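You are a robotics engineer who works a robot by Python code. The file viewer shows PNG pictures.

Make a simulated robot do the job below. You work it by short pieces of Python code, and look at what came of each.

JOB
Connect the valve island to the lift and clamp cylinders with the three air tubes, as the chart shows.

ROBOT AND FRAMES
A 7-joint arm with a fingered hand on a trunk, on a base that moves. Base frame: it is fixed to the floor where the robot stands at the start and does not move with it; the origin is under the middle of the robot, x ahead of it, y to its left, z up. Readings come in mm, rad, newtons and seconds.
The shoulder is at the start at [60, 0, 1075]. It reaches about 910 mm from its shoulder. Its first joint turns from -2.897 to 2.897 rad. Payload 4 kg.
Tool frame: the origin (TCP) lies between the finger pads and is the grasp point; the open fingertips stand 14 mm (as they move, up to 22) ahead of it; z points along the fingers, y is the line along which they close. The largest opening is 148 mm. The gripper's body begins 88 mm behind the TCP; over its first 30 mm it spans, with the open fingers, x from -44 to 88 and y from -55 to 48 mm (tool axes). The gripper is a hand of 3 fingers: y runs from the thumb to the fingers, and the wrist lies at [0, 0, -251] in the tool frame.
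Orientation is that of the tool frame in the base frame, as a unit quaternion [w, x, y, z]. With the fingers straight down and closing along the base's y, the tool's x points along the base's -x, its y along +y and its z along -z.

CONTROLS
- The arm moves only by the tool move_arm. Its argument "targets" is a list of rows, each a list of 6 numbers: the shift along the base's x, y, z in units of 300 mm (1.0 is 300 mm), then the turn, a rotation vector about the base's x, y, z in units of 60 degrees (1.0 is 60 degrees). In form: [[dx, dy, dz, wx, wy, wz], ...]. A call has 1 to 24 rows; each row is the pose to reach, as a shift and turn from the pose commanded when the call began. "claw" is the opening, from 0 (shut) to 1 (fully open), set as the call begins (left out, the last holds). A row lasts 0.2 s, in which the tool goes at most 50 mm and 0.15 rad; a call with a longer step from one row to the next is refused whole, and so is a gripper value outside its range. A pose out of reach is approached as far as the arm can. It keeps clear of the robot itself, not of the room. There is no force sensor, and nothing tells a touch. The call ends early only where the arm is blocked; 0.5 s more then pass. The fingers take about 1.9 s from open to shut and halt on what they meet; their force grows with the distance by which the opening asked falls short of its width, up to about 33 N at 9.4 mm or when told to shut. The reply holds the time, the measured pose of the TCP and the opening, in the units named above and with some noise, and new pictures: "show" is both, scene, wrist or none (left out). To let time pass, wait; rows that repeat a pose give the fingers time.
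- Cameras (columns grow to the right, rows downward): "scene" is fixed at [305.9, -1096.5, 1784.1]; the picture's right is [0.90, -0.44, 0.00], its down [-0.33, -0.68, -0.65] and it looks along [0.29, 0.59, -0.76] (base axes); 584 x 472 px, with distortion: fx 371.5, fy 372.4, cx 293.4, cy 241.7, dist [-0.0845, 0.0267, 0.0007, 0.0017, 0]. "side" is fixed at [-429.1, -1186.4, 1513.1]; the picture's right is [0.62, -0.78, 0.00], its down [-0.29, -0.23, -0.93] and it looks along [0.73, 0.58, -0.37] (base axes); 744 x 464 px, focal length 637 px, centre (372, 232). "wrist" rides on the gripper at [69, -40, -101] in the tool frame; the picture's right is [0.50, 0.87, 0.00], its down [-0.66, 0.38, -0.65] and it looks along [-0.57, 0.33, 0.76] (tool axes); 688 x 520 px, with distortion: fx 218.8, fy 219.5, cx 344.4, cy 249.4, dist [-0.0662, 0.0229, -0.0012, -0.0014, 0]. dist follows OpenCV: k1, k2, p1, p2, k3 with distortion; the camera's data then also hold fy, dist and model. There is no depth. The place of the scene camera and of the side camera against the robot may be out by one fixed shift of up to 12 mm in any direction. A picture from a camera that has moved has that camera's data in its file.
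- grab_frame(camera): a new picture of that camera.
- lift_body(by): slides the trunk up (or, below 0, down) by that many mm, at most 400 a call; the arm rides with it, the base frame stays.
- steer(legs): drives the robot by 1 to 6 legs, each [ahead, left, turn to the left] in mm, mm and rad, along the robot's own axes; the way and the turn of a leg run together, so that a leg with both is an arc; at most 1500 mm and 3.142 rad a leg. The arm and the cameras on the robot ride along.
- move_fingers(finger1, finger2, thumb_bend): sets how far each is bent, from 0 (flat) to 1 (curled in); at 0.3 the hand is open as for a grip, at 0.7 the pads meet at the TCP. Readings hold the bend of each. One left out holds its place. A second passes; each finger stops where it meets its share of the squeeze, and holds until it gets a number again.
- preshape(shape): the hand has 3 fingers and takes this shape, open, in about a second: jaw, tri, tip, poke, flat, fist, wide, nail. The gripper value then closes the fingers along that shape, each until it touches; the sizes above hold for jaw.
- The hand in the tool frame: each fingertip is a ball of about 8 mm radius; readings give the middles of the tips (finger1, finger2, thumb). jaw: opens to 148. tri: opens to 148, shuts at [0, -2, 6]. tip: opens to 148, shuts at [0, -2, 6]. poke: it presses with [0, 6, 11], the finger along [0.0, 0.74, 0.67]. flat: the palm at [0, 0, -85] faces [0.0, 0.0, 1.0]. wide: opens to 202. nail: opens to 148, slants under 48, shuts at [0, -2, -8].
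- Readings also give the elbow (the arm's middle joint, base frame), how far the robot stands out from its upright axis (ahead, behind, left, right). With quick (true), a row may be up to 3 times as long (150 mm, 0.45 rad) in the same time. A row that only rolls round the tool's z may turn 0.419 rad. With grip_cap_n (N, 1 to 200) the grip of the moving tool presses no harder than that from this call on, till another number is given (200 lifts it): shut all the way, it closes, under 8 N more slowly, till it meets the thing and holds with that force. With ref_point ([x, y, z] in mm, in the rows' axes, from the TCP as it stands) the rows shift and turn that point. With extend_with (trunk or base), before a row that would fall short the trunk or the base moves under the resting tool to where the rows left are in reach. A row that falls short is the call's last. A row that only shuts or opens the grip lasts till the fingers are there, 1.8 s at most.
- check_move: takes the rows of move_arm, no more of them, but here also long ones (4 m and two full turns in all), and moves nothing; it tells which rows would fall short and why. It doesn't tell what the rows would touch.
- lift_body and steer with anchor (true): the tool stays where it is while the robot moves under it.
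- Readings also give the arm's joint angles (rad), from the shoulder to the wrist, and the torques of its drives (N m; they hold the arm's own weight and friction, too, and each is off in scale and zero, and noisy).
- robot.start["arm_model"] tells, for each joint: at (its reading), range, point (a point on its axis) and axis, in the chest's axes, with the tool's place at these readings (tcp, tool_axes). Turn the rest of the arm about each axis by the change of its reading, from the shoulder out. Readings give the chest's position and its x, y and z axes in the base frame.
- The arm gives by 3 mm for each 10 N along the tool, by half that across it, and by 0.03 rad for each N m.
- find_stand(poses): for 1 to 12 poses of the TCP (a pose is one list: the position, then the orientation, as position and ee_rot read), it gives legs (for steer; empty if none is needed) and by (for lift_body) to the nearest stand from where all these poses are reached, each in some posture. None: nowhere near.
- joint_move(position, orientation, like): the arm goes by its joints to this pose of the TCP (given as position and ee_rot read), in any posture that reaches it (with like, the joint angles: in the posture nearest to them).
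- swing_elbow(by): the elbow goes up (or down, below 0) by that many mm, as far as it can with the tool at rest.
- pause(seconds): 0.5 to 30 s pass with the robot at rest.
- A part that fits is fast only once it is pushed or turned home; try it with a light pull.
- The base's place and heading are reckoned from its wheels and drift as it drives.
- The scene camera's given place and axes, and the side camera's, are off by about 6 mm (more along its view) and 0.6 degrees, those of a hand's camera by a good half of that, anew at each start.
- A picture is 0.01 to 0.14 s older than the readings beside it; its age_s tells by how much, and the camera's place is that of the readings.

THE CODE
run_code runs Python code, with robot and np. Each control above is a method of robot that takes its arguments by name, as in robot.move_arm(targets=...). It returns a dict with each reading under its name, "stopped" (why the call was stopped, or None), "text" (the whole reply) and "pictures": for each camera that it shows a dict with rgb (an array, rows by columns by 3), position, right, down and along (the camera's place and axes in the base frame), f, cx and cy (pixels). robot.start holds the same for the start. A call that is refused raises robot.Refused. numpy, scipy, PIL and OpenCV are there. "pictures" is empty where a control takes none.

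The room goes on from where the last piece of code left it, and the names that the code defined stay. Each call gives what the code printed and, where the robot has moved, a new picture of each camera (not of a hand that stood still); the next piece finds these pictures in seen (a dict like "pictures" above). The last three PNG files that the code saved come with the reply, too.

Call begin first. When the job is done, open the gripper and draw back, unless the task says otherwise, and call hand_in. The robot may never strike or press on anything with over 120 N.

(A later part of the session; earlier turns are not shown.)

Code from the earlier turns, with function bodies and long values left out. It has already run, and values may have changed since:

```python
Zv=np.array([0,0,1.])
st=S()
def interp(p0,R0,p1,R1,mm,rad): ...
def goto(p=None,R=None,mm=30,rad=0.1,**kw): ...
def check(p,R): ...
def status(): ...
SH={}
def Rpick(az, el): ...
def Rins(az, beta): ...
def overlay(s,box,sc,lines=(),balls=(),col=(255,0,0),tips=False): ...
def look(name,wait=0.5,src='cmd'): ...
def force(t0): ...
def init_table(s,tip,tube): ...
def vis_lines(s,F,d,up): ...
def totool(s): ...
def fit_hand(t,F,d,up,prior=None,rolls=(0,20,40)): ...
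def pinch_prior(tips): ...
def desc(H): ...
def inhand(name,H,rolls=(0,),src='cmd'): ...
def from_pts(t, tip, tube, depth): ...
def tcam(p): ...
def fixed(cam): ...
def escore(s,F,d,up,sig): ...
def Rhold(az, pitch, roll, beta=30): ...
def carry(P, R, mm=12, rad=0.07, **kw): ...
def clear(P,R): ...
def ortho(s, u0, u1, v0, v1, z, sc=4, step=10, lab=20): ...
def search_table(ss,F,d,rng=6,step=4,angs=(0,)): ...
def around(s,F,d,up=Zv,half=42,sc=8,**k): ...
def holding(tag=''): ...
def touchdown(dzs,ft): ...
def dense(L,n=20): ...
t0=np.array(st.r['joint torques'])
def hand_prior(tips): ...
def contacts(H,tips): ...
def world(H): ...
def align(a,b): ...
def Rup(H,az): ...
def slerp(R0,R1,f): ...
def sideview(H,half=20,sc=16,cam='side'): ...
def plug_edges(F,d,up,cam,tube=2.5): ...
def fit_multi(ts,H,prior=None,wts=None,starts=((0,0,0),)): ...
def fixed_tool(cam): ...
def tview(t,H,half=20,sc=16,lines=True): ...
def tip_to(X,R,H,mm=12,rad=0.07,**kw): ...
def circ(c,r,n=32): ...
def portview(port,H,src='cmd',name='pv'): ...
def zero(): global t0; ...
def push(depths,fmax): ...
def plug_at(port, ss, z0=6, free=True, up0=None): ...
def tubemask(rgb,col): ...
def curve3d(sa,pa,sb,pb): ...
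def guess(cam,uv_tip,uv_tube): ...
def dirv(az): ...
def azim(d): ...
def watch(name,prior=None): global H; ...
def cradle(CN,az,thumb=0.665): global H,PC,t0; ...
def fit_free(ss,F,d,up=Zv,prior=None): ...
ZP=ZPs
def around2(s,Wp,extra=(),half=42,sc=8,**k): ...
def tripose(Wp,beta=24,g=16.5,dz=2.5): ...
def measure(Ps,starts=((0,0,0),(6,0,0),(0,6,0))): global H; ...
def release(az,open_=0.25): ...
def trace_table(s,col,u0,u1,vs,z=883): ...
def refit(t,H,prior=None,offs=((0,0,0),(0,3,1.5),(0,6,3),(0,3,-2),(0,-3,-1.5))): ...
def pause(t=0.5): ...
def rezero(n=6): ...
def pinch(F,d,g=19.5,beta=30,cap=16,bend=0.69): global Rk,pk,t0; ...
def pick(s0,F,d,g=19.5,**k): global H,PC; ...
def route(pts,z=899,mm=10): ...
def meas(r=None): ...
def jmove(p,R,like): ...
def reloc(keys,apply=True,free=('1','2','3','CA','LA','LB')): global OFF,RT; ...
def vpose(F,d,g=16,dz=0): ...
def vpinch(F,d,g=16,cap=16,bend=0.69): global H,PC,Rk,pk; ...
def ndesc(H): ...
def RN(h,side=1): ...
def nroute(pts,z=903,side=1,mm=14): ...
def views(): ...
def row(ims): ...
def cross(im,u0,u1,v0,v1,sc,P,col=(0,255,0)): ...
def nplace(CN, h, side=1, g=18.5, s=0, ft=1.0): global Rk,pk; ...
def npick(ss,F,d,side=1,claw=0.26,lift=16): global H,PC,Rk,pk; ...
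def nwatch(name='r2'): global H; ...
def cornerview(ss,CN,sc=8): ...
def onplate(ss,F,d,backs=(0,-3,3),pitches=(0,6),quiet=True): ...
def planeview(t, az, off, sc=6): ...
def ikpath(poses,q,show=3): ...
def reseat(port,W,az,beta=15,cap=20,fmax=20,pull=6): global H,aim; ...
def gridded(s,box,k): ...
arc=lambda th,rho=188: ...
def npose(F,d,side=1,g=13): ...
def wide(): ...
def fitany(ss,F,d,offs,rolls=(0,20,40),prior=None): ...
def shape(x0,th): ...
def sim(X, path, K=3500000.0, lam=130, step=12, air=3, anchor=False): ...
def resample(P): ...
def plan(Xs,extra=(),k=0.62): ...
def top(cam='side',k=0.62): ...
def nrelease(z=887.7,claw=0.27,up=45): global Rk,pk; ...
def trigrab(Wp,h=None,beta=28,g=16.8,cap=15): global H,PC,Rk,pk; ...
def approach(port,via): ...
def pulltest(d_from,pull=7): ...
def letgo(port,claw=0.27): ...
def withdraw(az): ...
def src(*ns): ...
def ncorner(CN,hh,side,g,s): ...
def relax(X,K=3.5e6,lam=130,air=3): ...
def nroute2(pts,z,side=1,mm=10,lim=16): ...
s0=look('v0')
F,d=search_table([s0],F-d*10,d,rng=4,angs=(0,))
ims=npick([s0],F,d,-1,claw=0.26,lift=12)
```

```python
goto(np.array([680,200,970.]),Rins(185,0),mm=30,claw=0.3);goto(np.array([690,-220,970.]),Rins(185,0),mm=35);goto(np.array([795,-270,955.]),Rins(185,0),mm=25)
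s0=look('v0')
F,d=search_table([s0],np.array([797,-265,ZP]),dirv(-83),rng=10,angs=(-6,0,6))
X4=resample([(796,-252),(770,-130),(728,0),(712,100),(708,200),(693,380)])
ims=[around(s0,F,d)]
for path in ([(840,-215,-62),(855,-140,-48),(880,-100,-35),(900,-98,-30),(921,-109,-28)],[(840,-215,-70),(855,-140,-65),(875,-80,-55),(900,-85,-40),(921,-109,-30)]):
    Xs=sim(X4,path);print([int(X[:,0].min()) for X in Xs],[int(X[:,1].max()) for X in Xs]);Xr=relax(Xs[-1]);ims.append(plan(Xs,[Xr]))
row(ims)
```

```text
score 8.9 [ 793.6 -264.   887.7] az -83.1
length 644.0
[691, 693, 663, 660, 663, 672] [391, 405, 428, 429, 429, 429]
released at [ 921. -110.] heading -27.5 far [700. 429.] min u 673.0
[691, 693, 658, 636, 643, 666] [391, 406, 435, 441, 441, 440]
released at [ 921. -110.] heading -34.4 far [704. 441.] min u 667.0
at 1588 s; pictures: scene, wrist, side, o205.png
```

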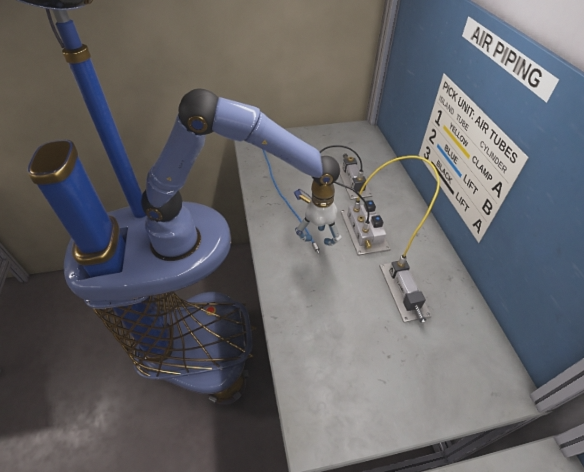

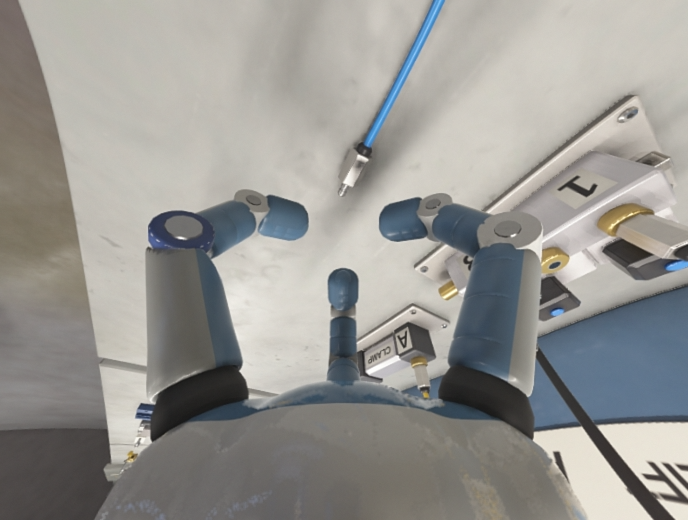

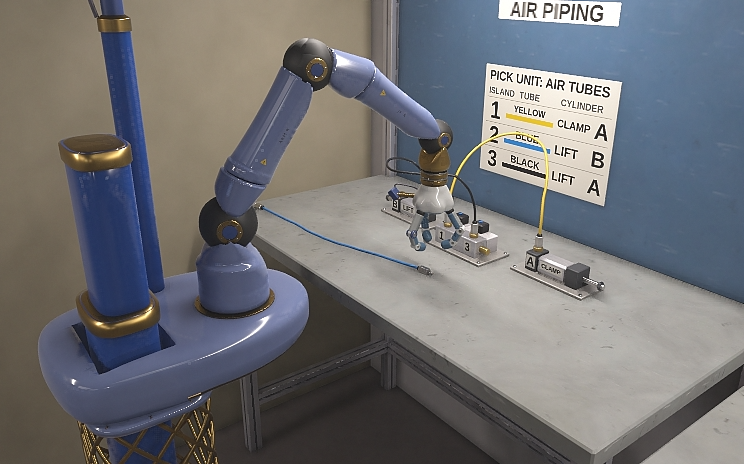

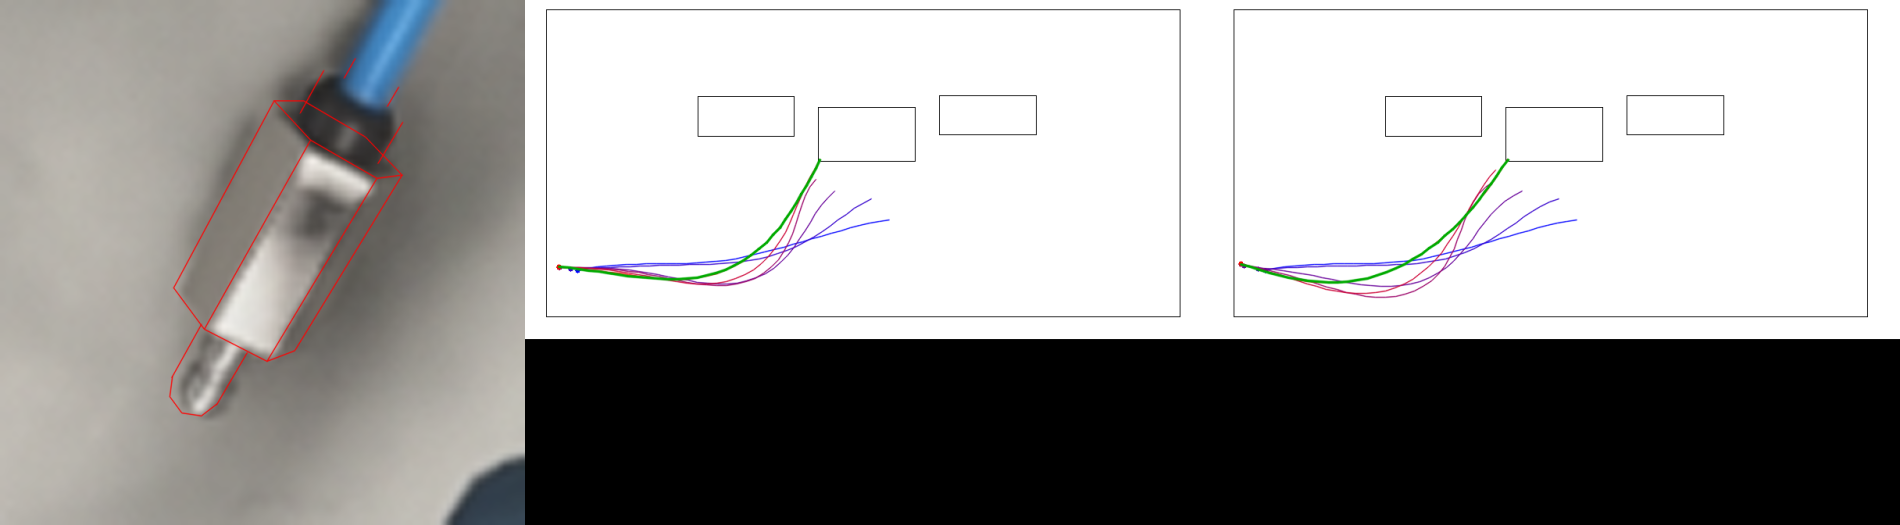

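```python
ims=npick([s0],F,d,1,claw=0.26,lift=14)
if st.r['opening']>19:
    ok=nroute([(815,-245,-58),(838,-205,-50),(850,-150,-44)],z=903,side=1,mm=10);ims.append(nwatch())
row(ims);row(wide());row([top('side'),top('scene')])
```

```text
score 9.4 [ 792.9 -264.5  887.7] az -82.9
1 [ 0.1  0.  -0.2]; 0 [-0.1  0.1  0.3]; -0.5 [ 0.  -0.   0.1]; -1 [0.1 0.1 0.2]; -1.5 [0.  0.1 0.2]; -2 [ 0.3 -0.1  1.9]; 
[ 0.   0.2 -0.5] [[15.2, 9.2, -9.3], [-15.2, 9.3, -8.2], [0.1, -20.8, -9.7]] 23.6
10.0 F [-13.6  -7.6  -9.5] d [-0.991 -0.127  0.031] up [-0.03 -0.04 -1.  ] 23.0 [[16.0, 8.2, -9.2], [-15.8, 9.0, -9.2], [0.1, -20.8, -8.0]]
(815, -245, -58) 23.0; (838, -205, -50) 23.0; (850, -150, -44) 23.0; 
8.8 F [-14.3  -7.1  -9.6] d [-0.995 -0.103 -0.015] up [ 0.02 -0.04 -1.  ] 23.0 [[16.0, 8.2, -9.2], [-15.8, 9.0, -9.2], [0.1, -20.8, -8.0]]
at 1607 s; pictures: scene, wrist, side, o206.png, o207.png, o208.png
```

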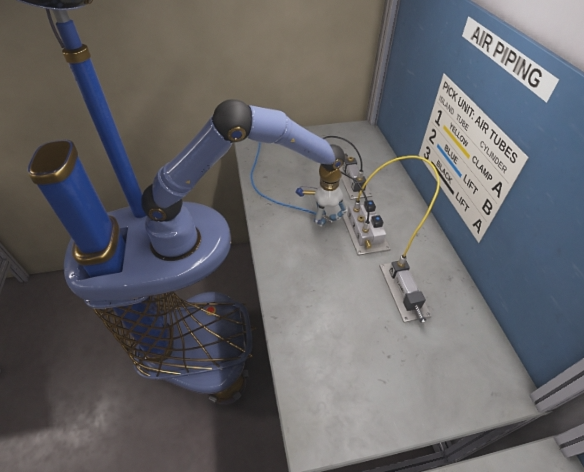

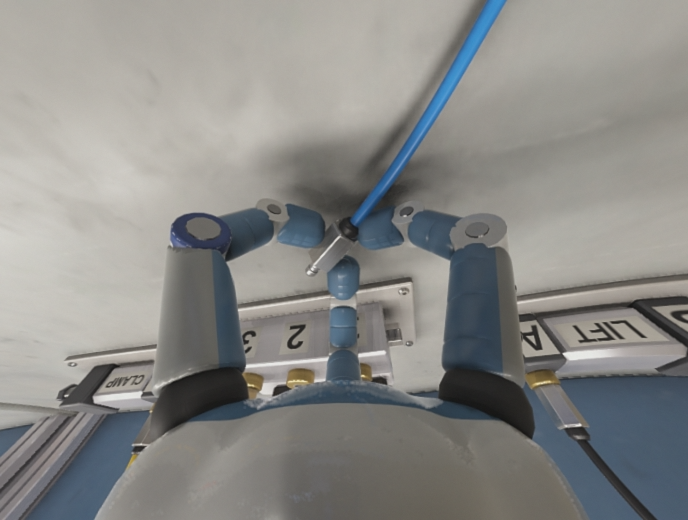

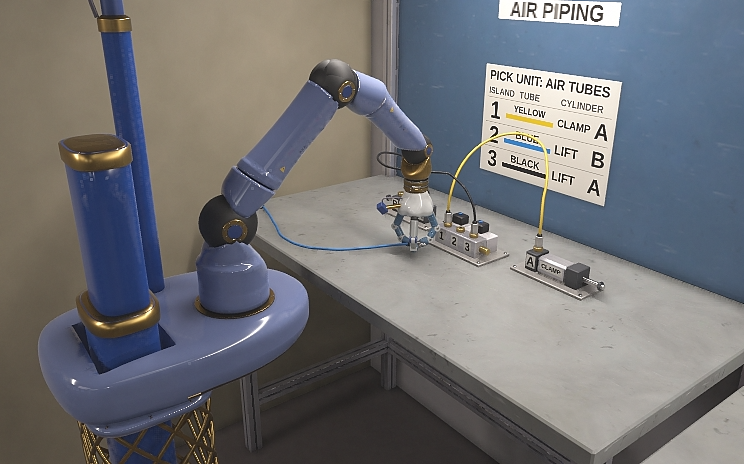

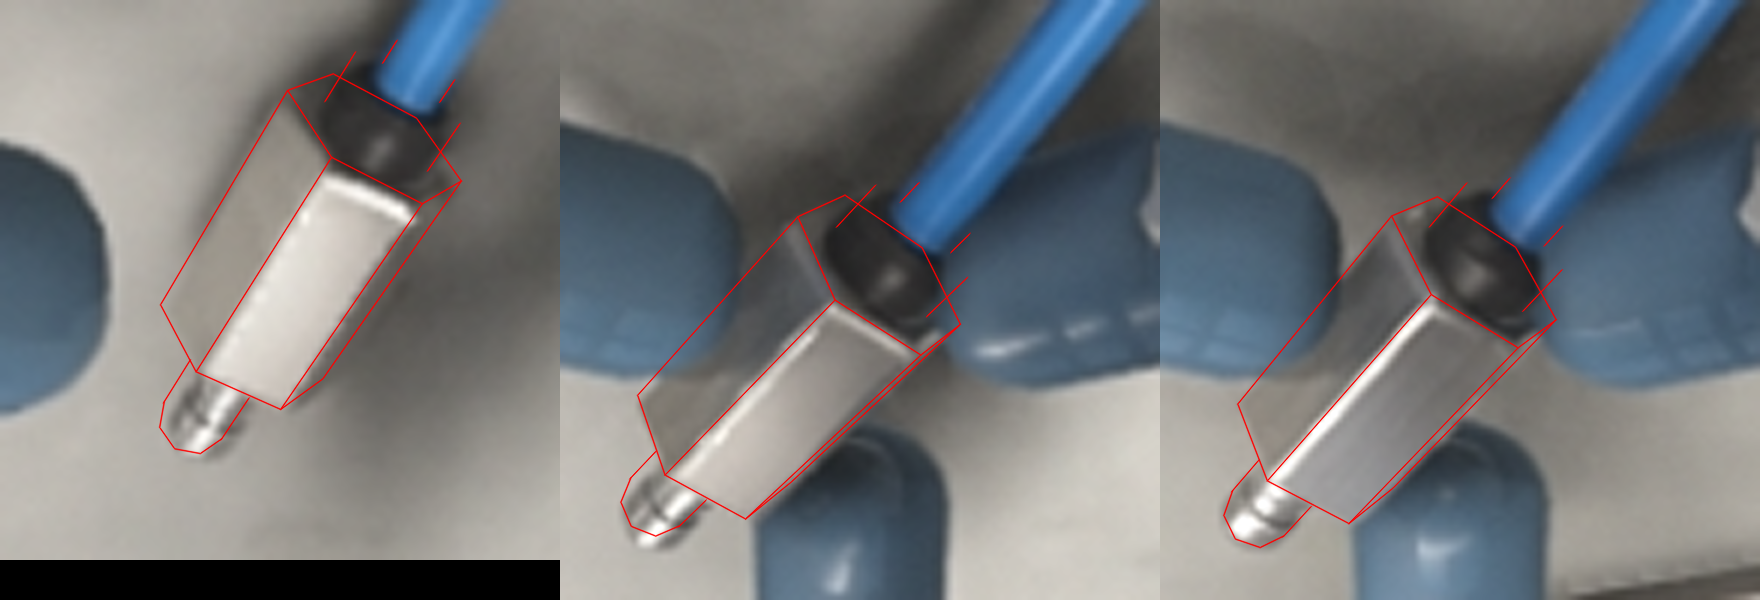

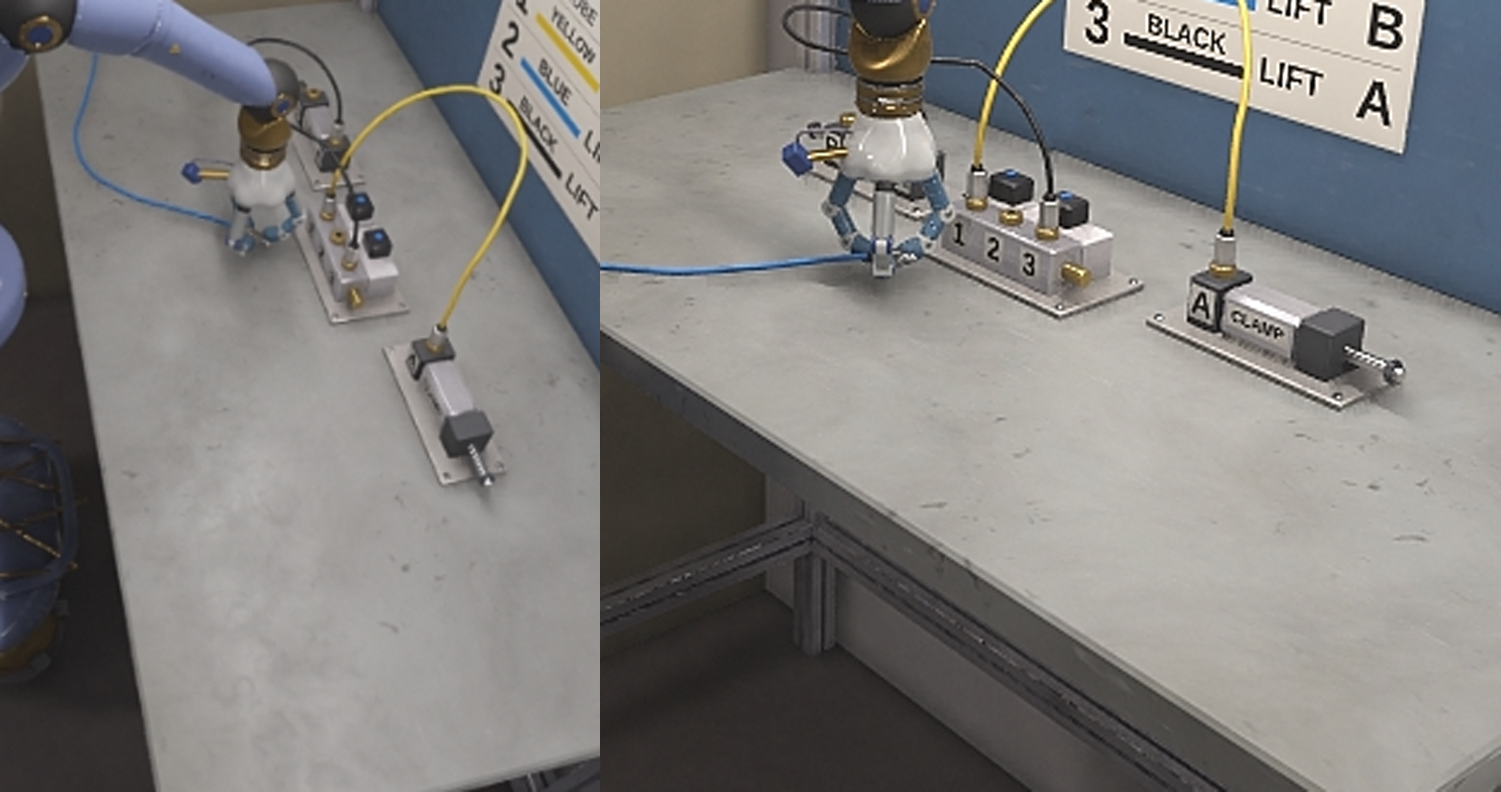

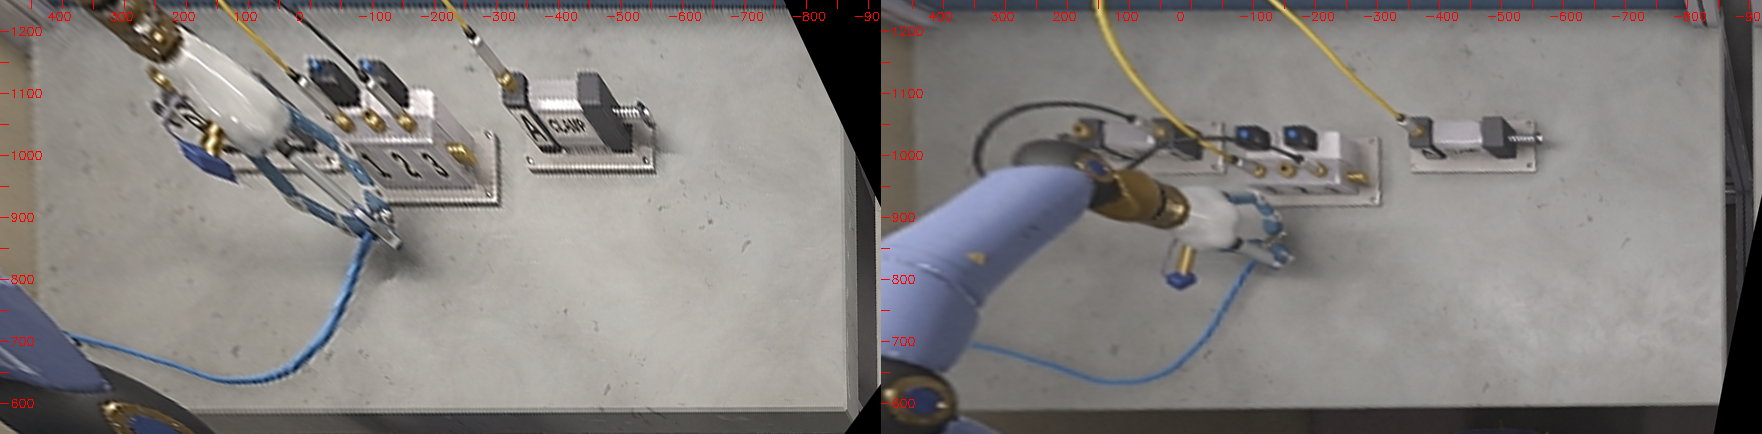

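```python
CN=np.array([916,-105.5]);sA=dict(SH['r2'])
ok=nroute([(862,-105,-45),(878,-80,-42),(893,-85,-35)],z=905,side=1,mm=9);im=nwatch();sB=dict(SH['r2'])
row([im]+cornerview([sA,sB],CN));row(wide());row([top('side'),top('scene')])
```

```text
(862, -105, -45) 23.0; (878, -80, -42) 23.0; (893, -85, -35) 23.0; 
8.8 F [-14.3  -7.4  -9.7] d [-0.994 -0.108 -0.013] up [ 0.    0.09 -1.  ] 23.0 [[16.0, 8.2, -9.2], [-15.8, 9.0, -9.2], [0.1, -20.8, -8.0]]
at 1611 s; pictures: scene, wrist, side, o209.png, o210.png, o211.png
```

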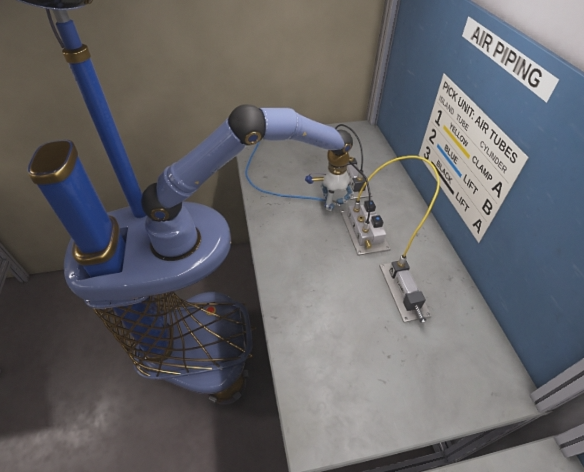

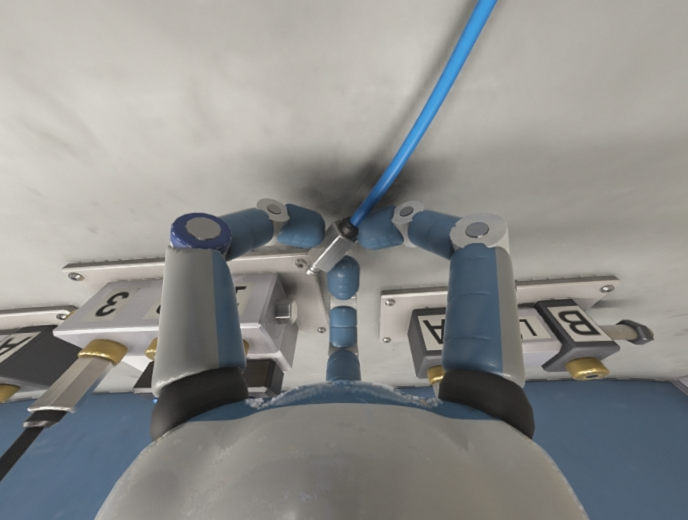

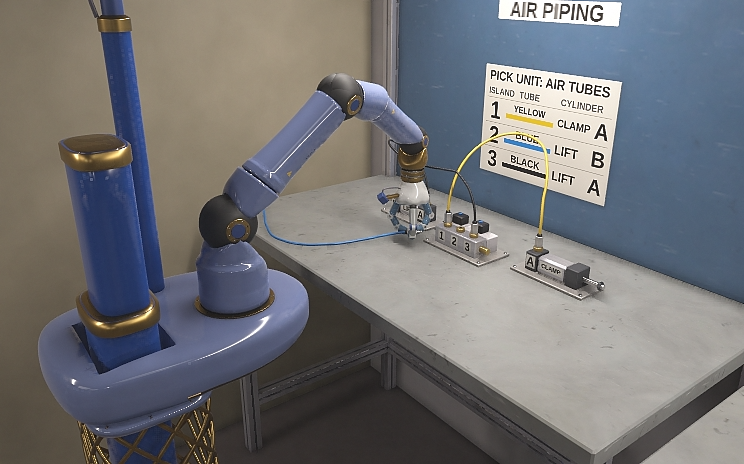

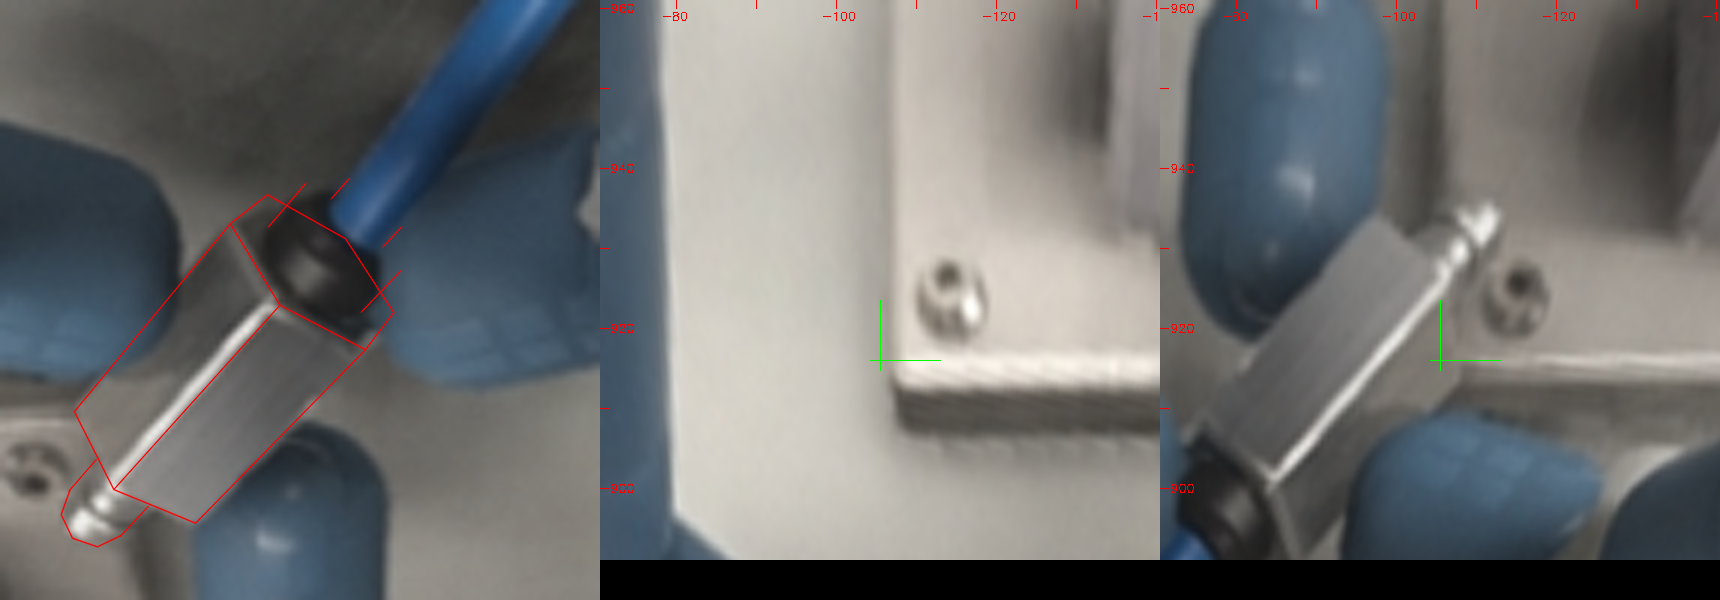

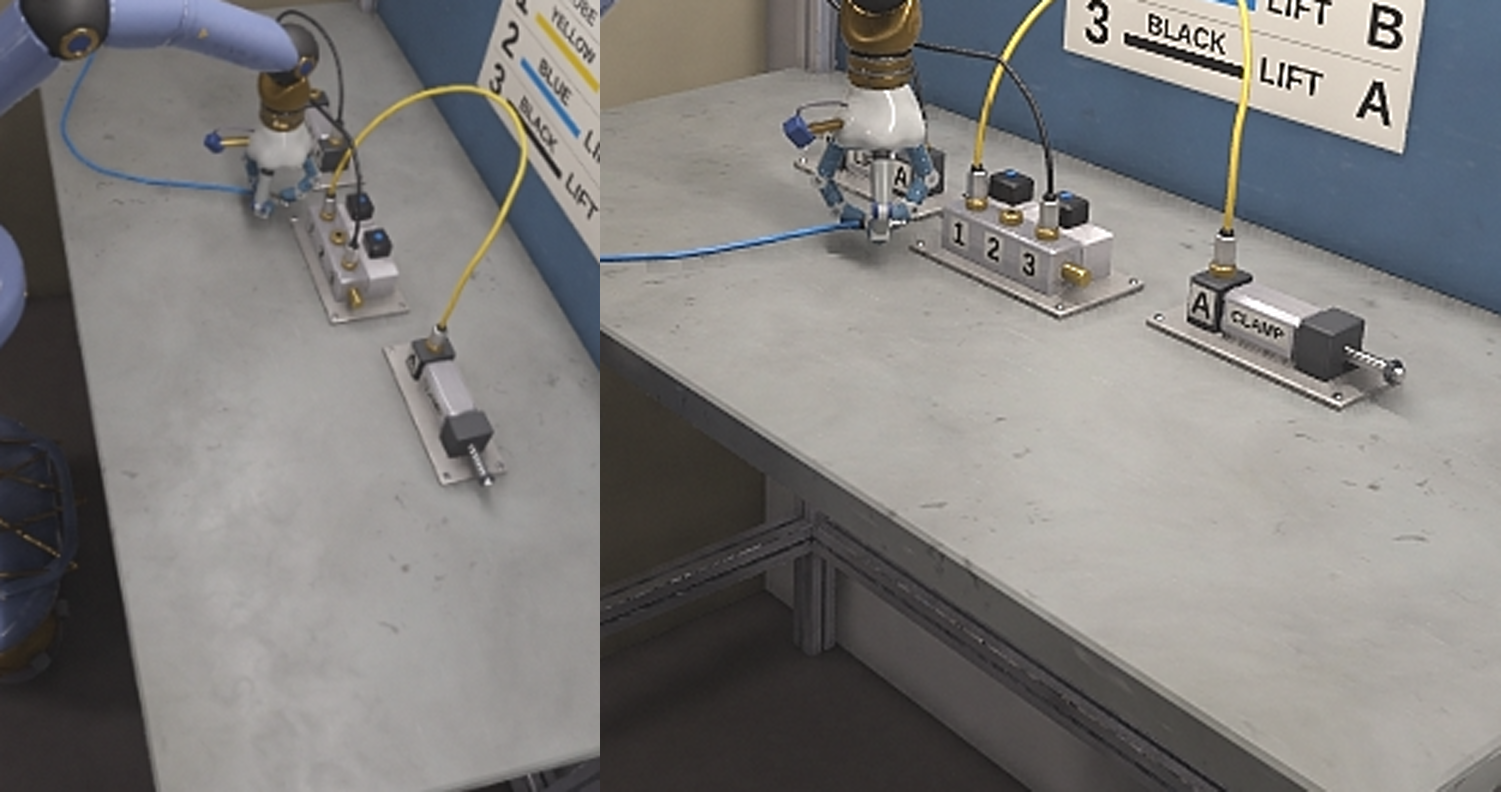

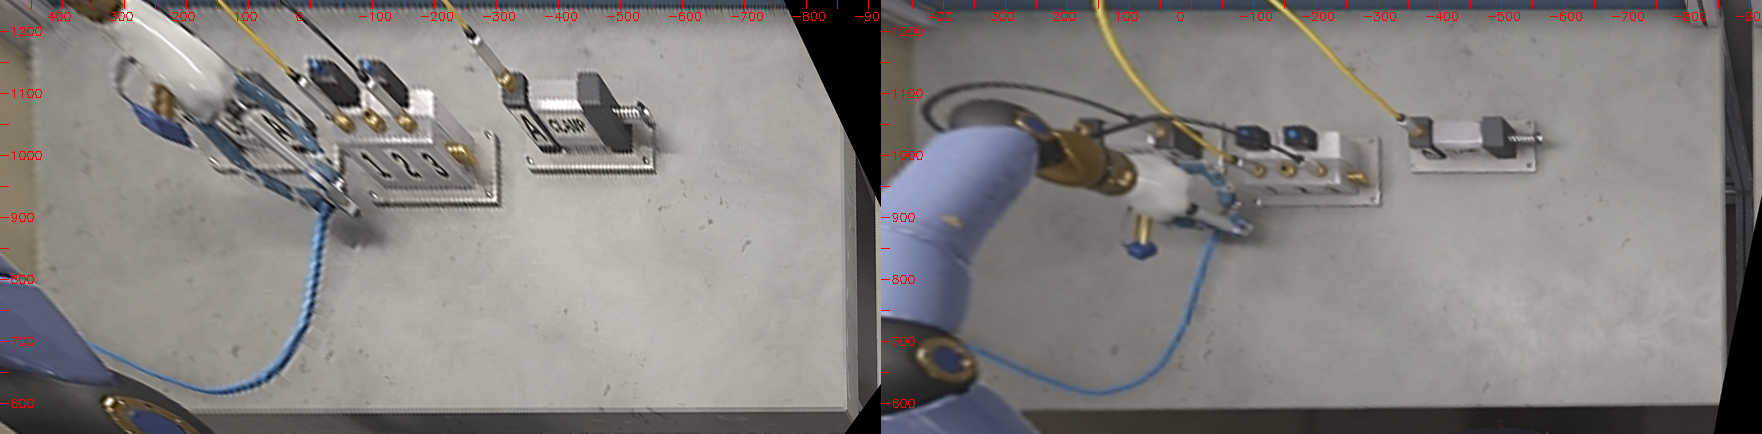

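```python
CN=np.array([915,-106.8]);H=(np.array([-14,-7.3,-9.]),np.array([-0.994,-0.108,0.0]),np.array([0,0,-1.]))
pk,Rk,Fw,d=ncorner(CN,-25,1,17.5,-1.5);print(pk,Fw,azim(d))
goto(pk+[0,0,8],Rk,mm=6);goto(pk+[0,0,3.5],Rk,mm=3);zero()
dz=touchdown([2.5,1.5,.5,0,-.5,-1,-1.5,-2,-2.5,-3,-3.5,-4],0.8)
s=look('r2');status()
row([overlay(s,(270,170,420,330),4,[np.array([[CN[0]+30,CN[1],888],[*CN,888],[CN[0],CN[1]-30,888]])])]+views())
```

```text
[ 919.58846295 -104.61605705  886.8       ] [ 929.19165866 -117.14875956  895.8       ] -31.200970996129076
2.5 [-0.  -0.   0.1]; 1.5 [-0.1  0.1 -0.1]; 0.5 [-0.1  0.1  0.6]; 0 [-0.1 -0.   0.4]; -0.5 [-0.2 -0.   0.9]; 
t 1620.1 p [ 918.  -102.8  887.2] err [-1.6  1.8  0.9] rot err deg [-0.37 -0.31 -0.13] 
 q [0.117, 0.85, 0.386, 1.323, -0.346, 1.03, -0.81] elbow [ 637. -181. 1274.] 
 open 23.3 [0.71, 0.7, 0.56] [[15.1, 7.7, -9.3], [-15.8, 9.0, -9.2], [-0.1, -19.6, -9.1]]
at 1620 s; pictures: scene, wrist, side, o212.png
```

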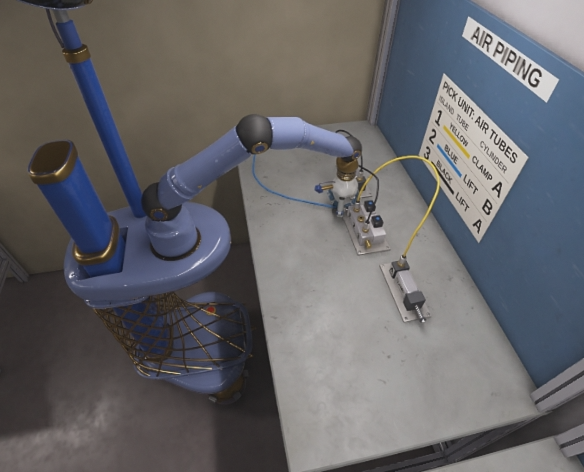

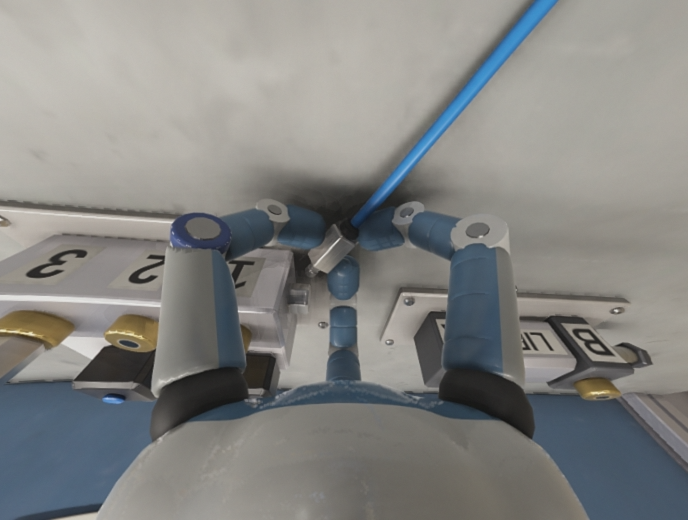

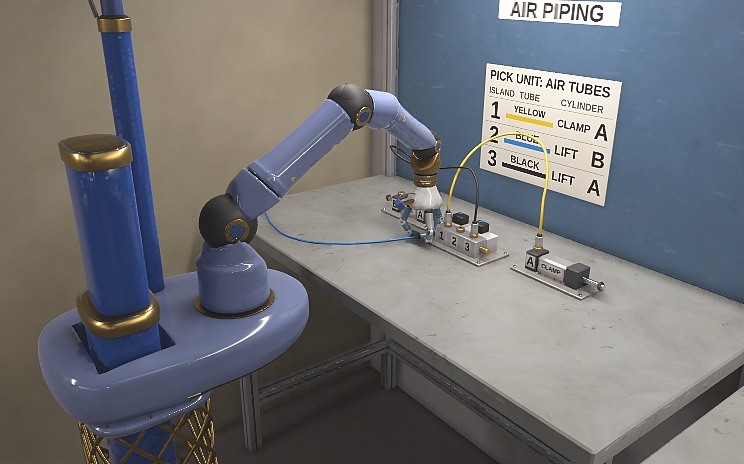

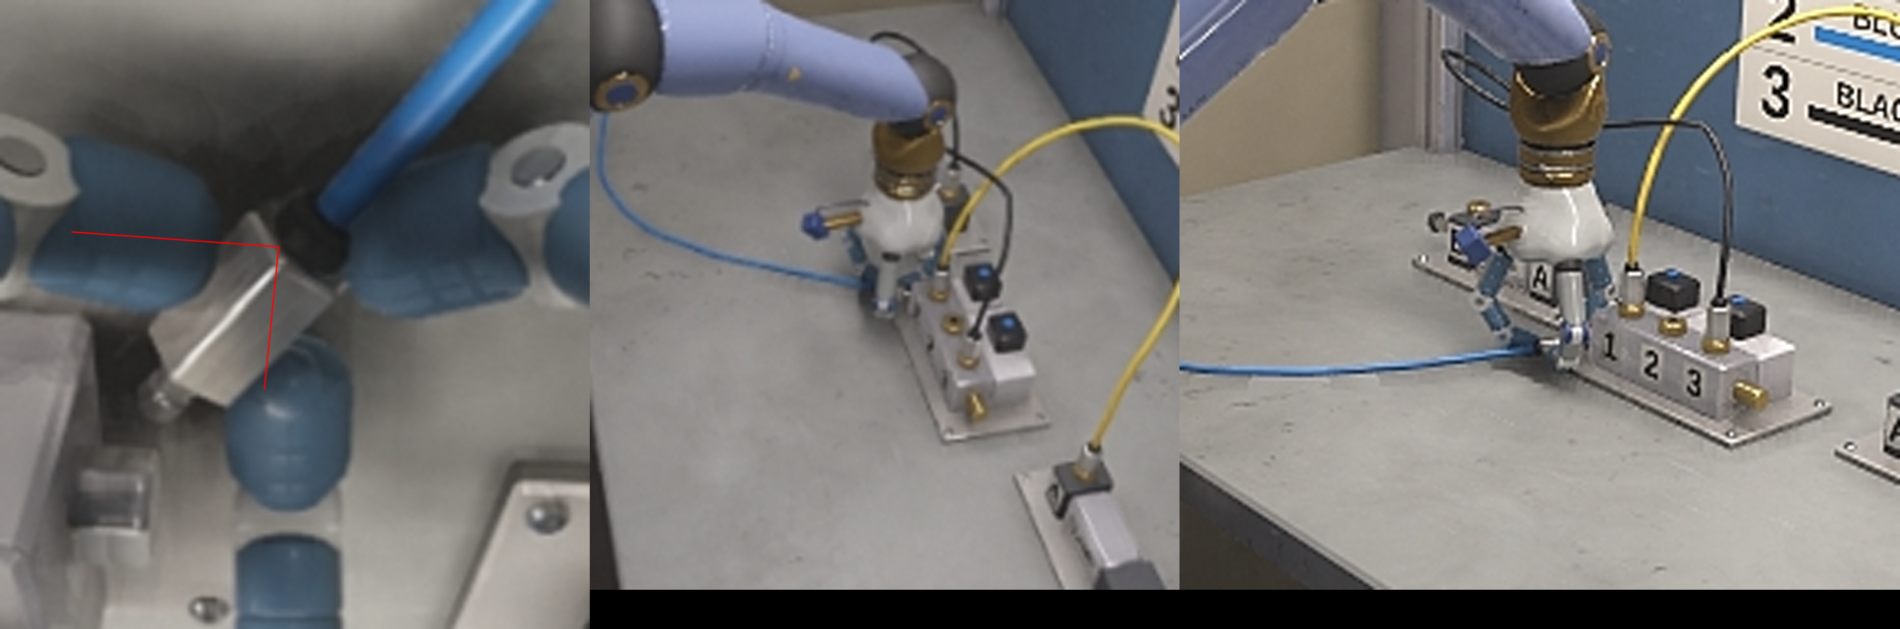

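```python
dz=touchdown([-1,-1.5,-2,-2.5],1.6)
goto(st.p+[0,0,0.6]);ims=[]
for c in (0.19,0.225):
    goto(claw=c);pause(1.0);s=look('r2');print(force(t0).round(1),st.r['opening'],st.r['fingertips']);ims.append(overlay(s,(270,170,420,330),4))
p0=st.p.copy()
goto(p0+[0,0,4],mm=2);goto(p0+[0,0,12],mm=2);goto(p0+[-2,1,22],mm=3);s1=look('v1');ims.append(overlay(s1,(270,130,420,290),4));row(ims)
goto(p0+[-14,-2,38],mm=8);s2=look('v2')
Wp=onplate([s1,s2],np.r_[CN+dirv(-30)[:2]*18,895.8],dirv(-30),backs=(0,-2,2))
row([around(s1,*Wp),around(s2,*Wp)])
```

```text
-1 [-0.5  0.3  3.4]; 
[ 0.2 -0.1  1. ] 28.6 [[19.1, 10.3, -8.1], [-17.7, 11.5, -8.1], [0.2, -23.2, -7.8]]
[0.4 0.1 1.9] 33.2 [[22.0, 12.3, -8.6], [-20.8, 12.7, -7.9], [-0.2, -25.0, -7.7]]
9.47 [ 930.9 -117.   896.3] [ 0.84  -0.542  0.034] [0.05 0.14 0.99] az -32.8
9.47 [ 930.8 -117.   896.3] [ 0.84  -0.542  0.035] [0.05 0.14 0.99] az -32.8
9.47 [ 930.8 -117.   896.3] [ 0.84  -0.542  0.035] [0.05 0.14 0.99] az -32.8
apex behind face 18.8 left of axis -0.1
at 1632 s; pictures: scene, wrist, side, o213.png, o214.png
```

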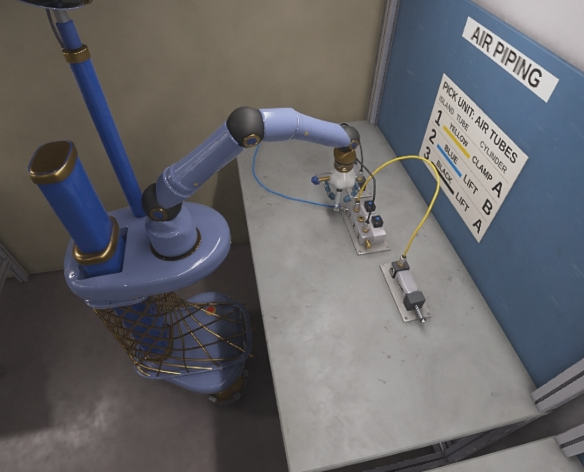

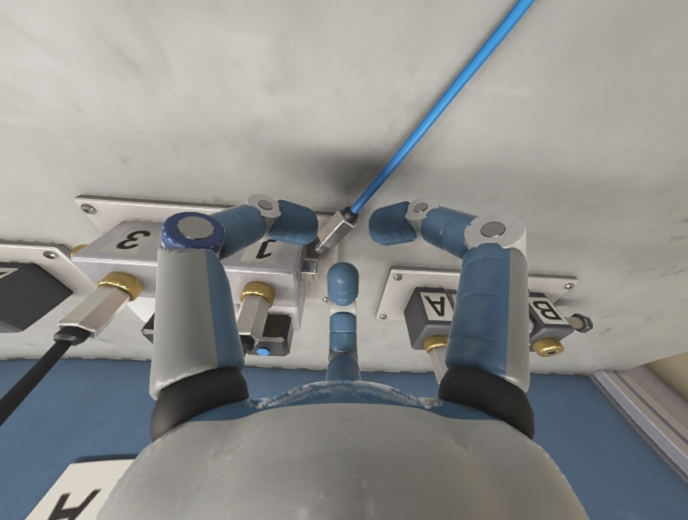

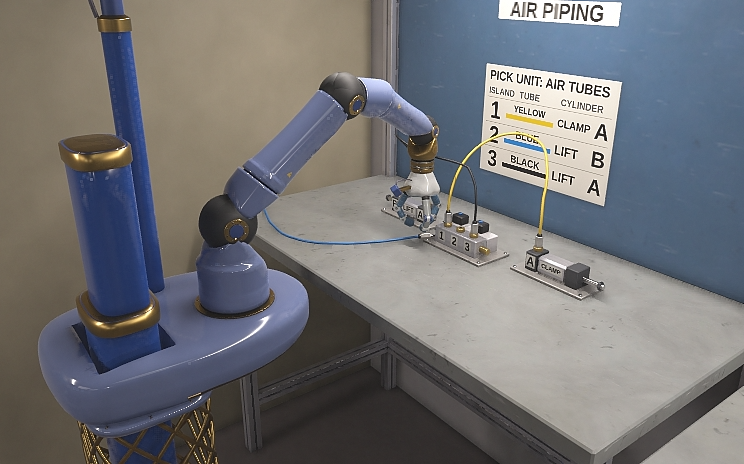

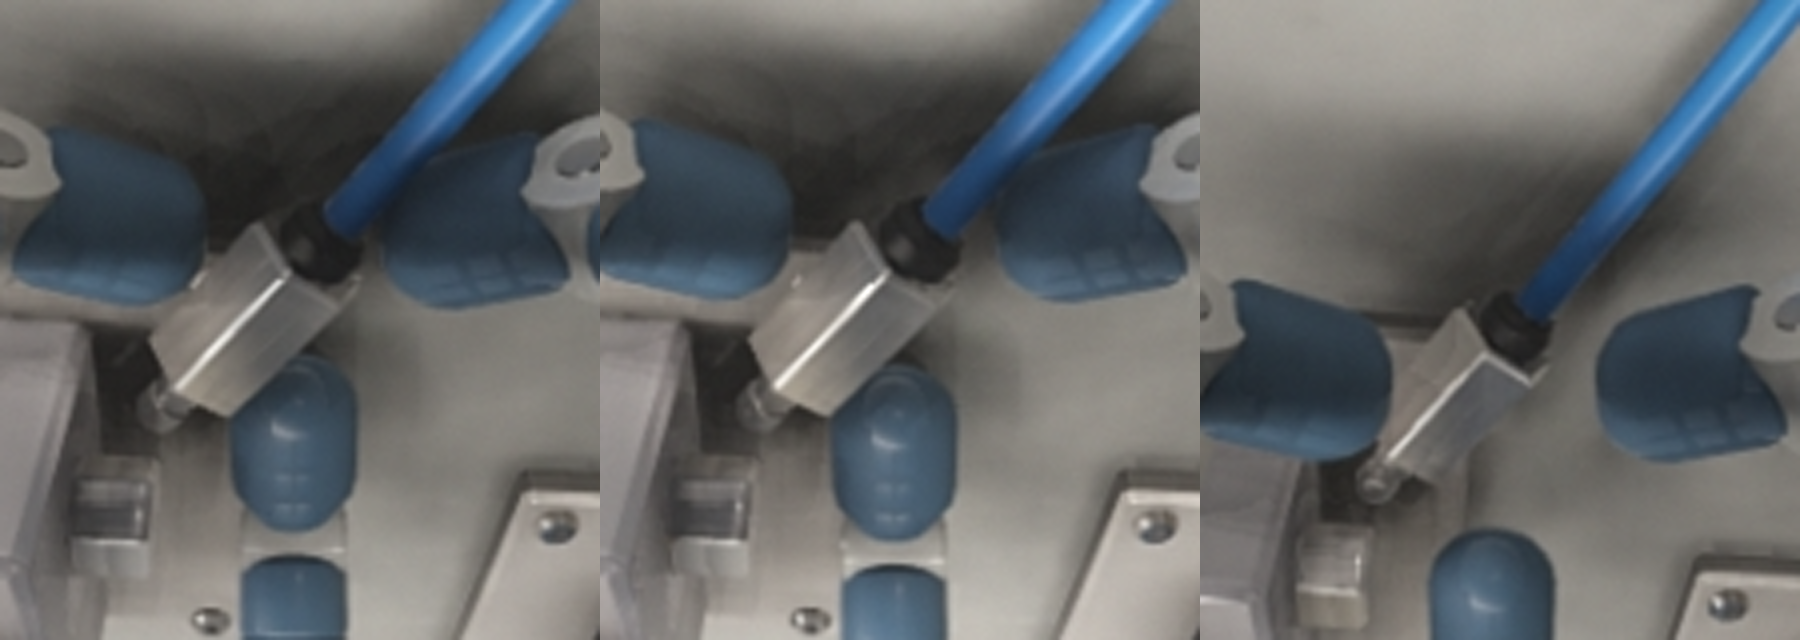

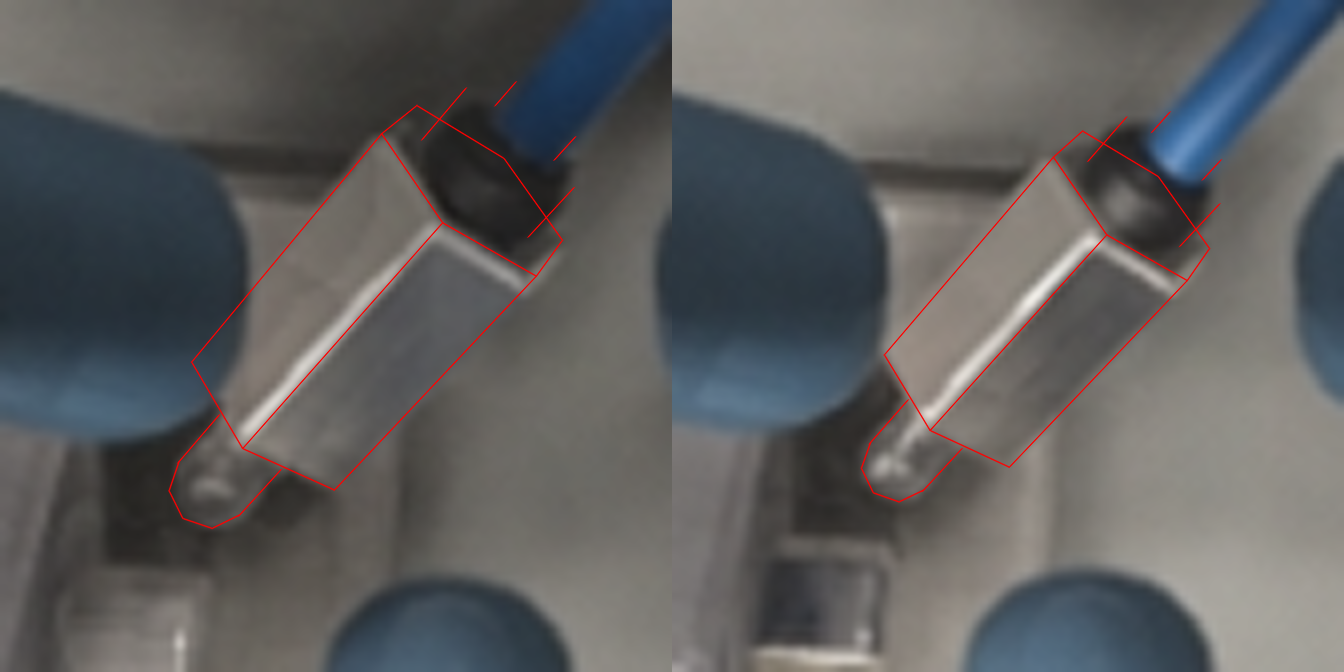

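```python
goto(np.array([850,-105,935.]),mm=12);goto(np.array([730,-110,960.]),mm=18)
st.r=robot.preshape(shape='tri');goto(claw=0.21,grip_cap_n=15)
h=-32.8;Wh=(np.r_[Wp[0][:2],895.8],dirv(h),Zv);pk,Rk=tripose(Wh,beta=28,g=17.3)
P=[(np.array([735,-105,960.]),Rins(h-25,0)),(np.array([775,-90,950.]),Rpick(h-12,62)),(np.array([830,-70,935.]),Rpick(h,34)),(pk-dirv(h)*50+[0,0,24],Rk),(pk,Rk)]
way=[];a=(st.p,st.R)
for b in P: way+=interp(*a,*b,30,0.15);a=b
qs=ikpath(way,np.array(st.r['joint angles']));row(views())
```

```text
0 [ 731. -109.  960.] [ 0.32  0.25  0.52  2.08 -0.16  0.85 -0.99] 0.0
3 [ 733. -107.  960.] [ 0.31  0.25  0.52  2.08 -0.17  0.85 -1.41] 0.0
6 [ 735. -105.  960.] [ 0.31  0.26  0.52  2.07 -0.17  0.85 -1.83] 0.0
9 [765. -94. 952.] [ 0.08  0.28  0.52  2.14 -0.73  0.76 -1.36] 0.0
12 [802. -80. 942.] [-0.1   0.41  0.51  2.2  -1.39  0.89 -0.8 ] 0.0
15 [850. -74. 930.] [-0.17  0.63  0.48  2.18 -1.82  1.16 -0.52] 0.0
18 [ 912. -105.  901.] [-0.07  0.79  0.46  2.03 -2.    1.18 -0.53] 0.0
at 1639 s; pictures: scene, wrist, side, o215.png
```

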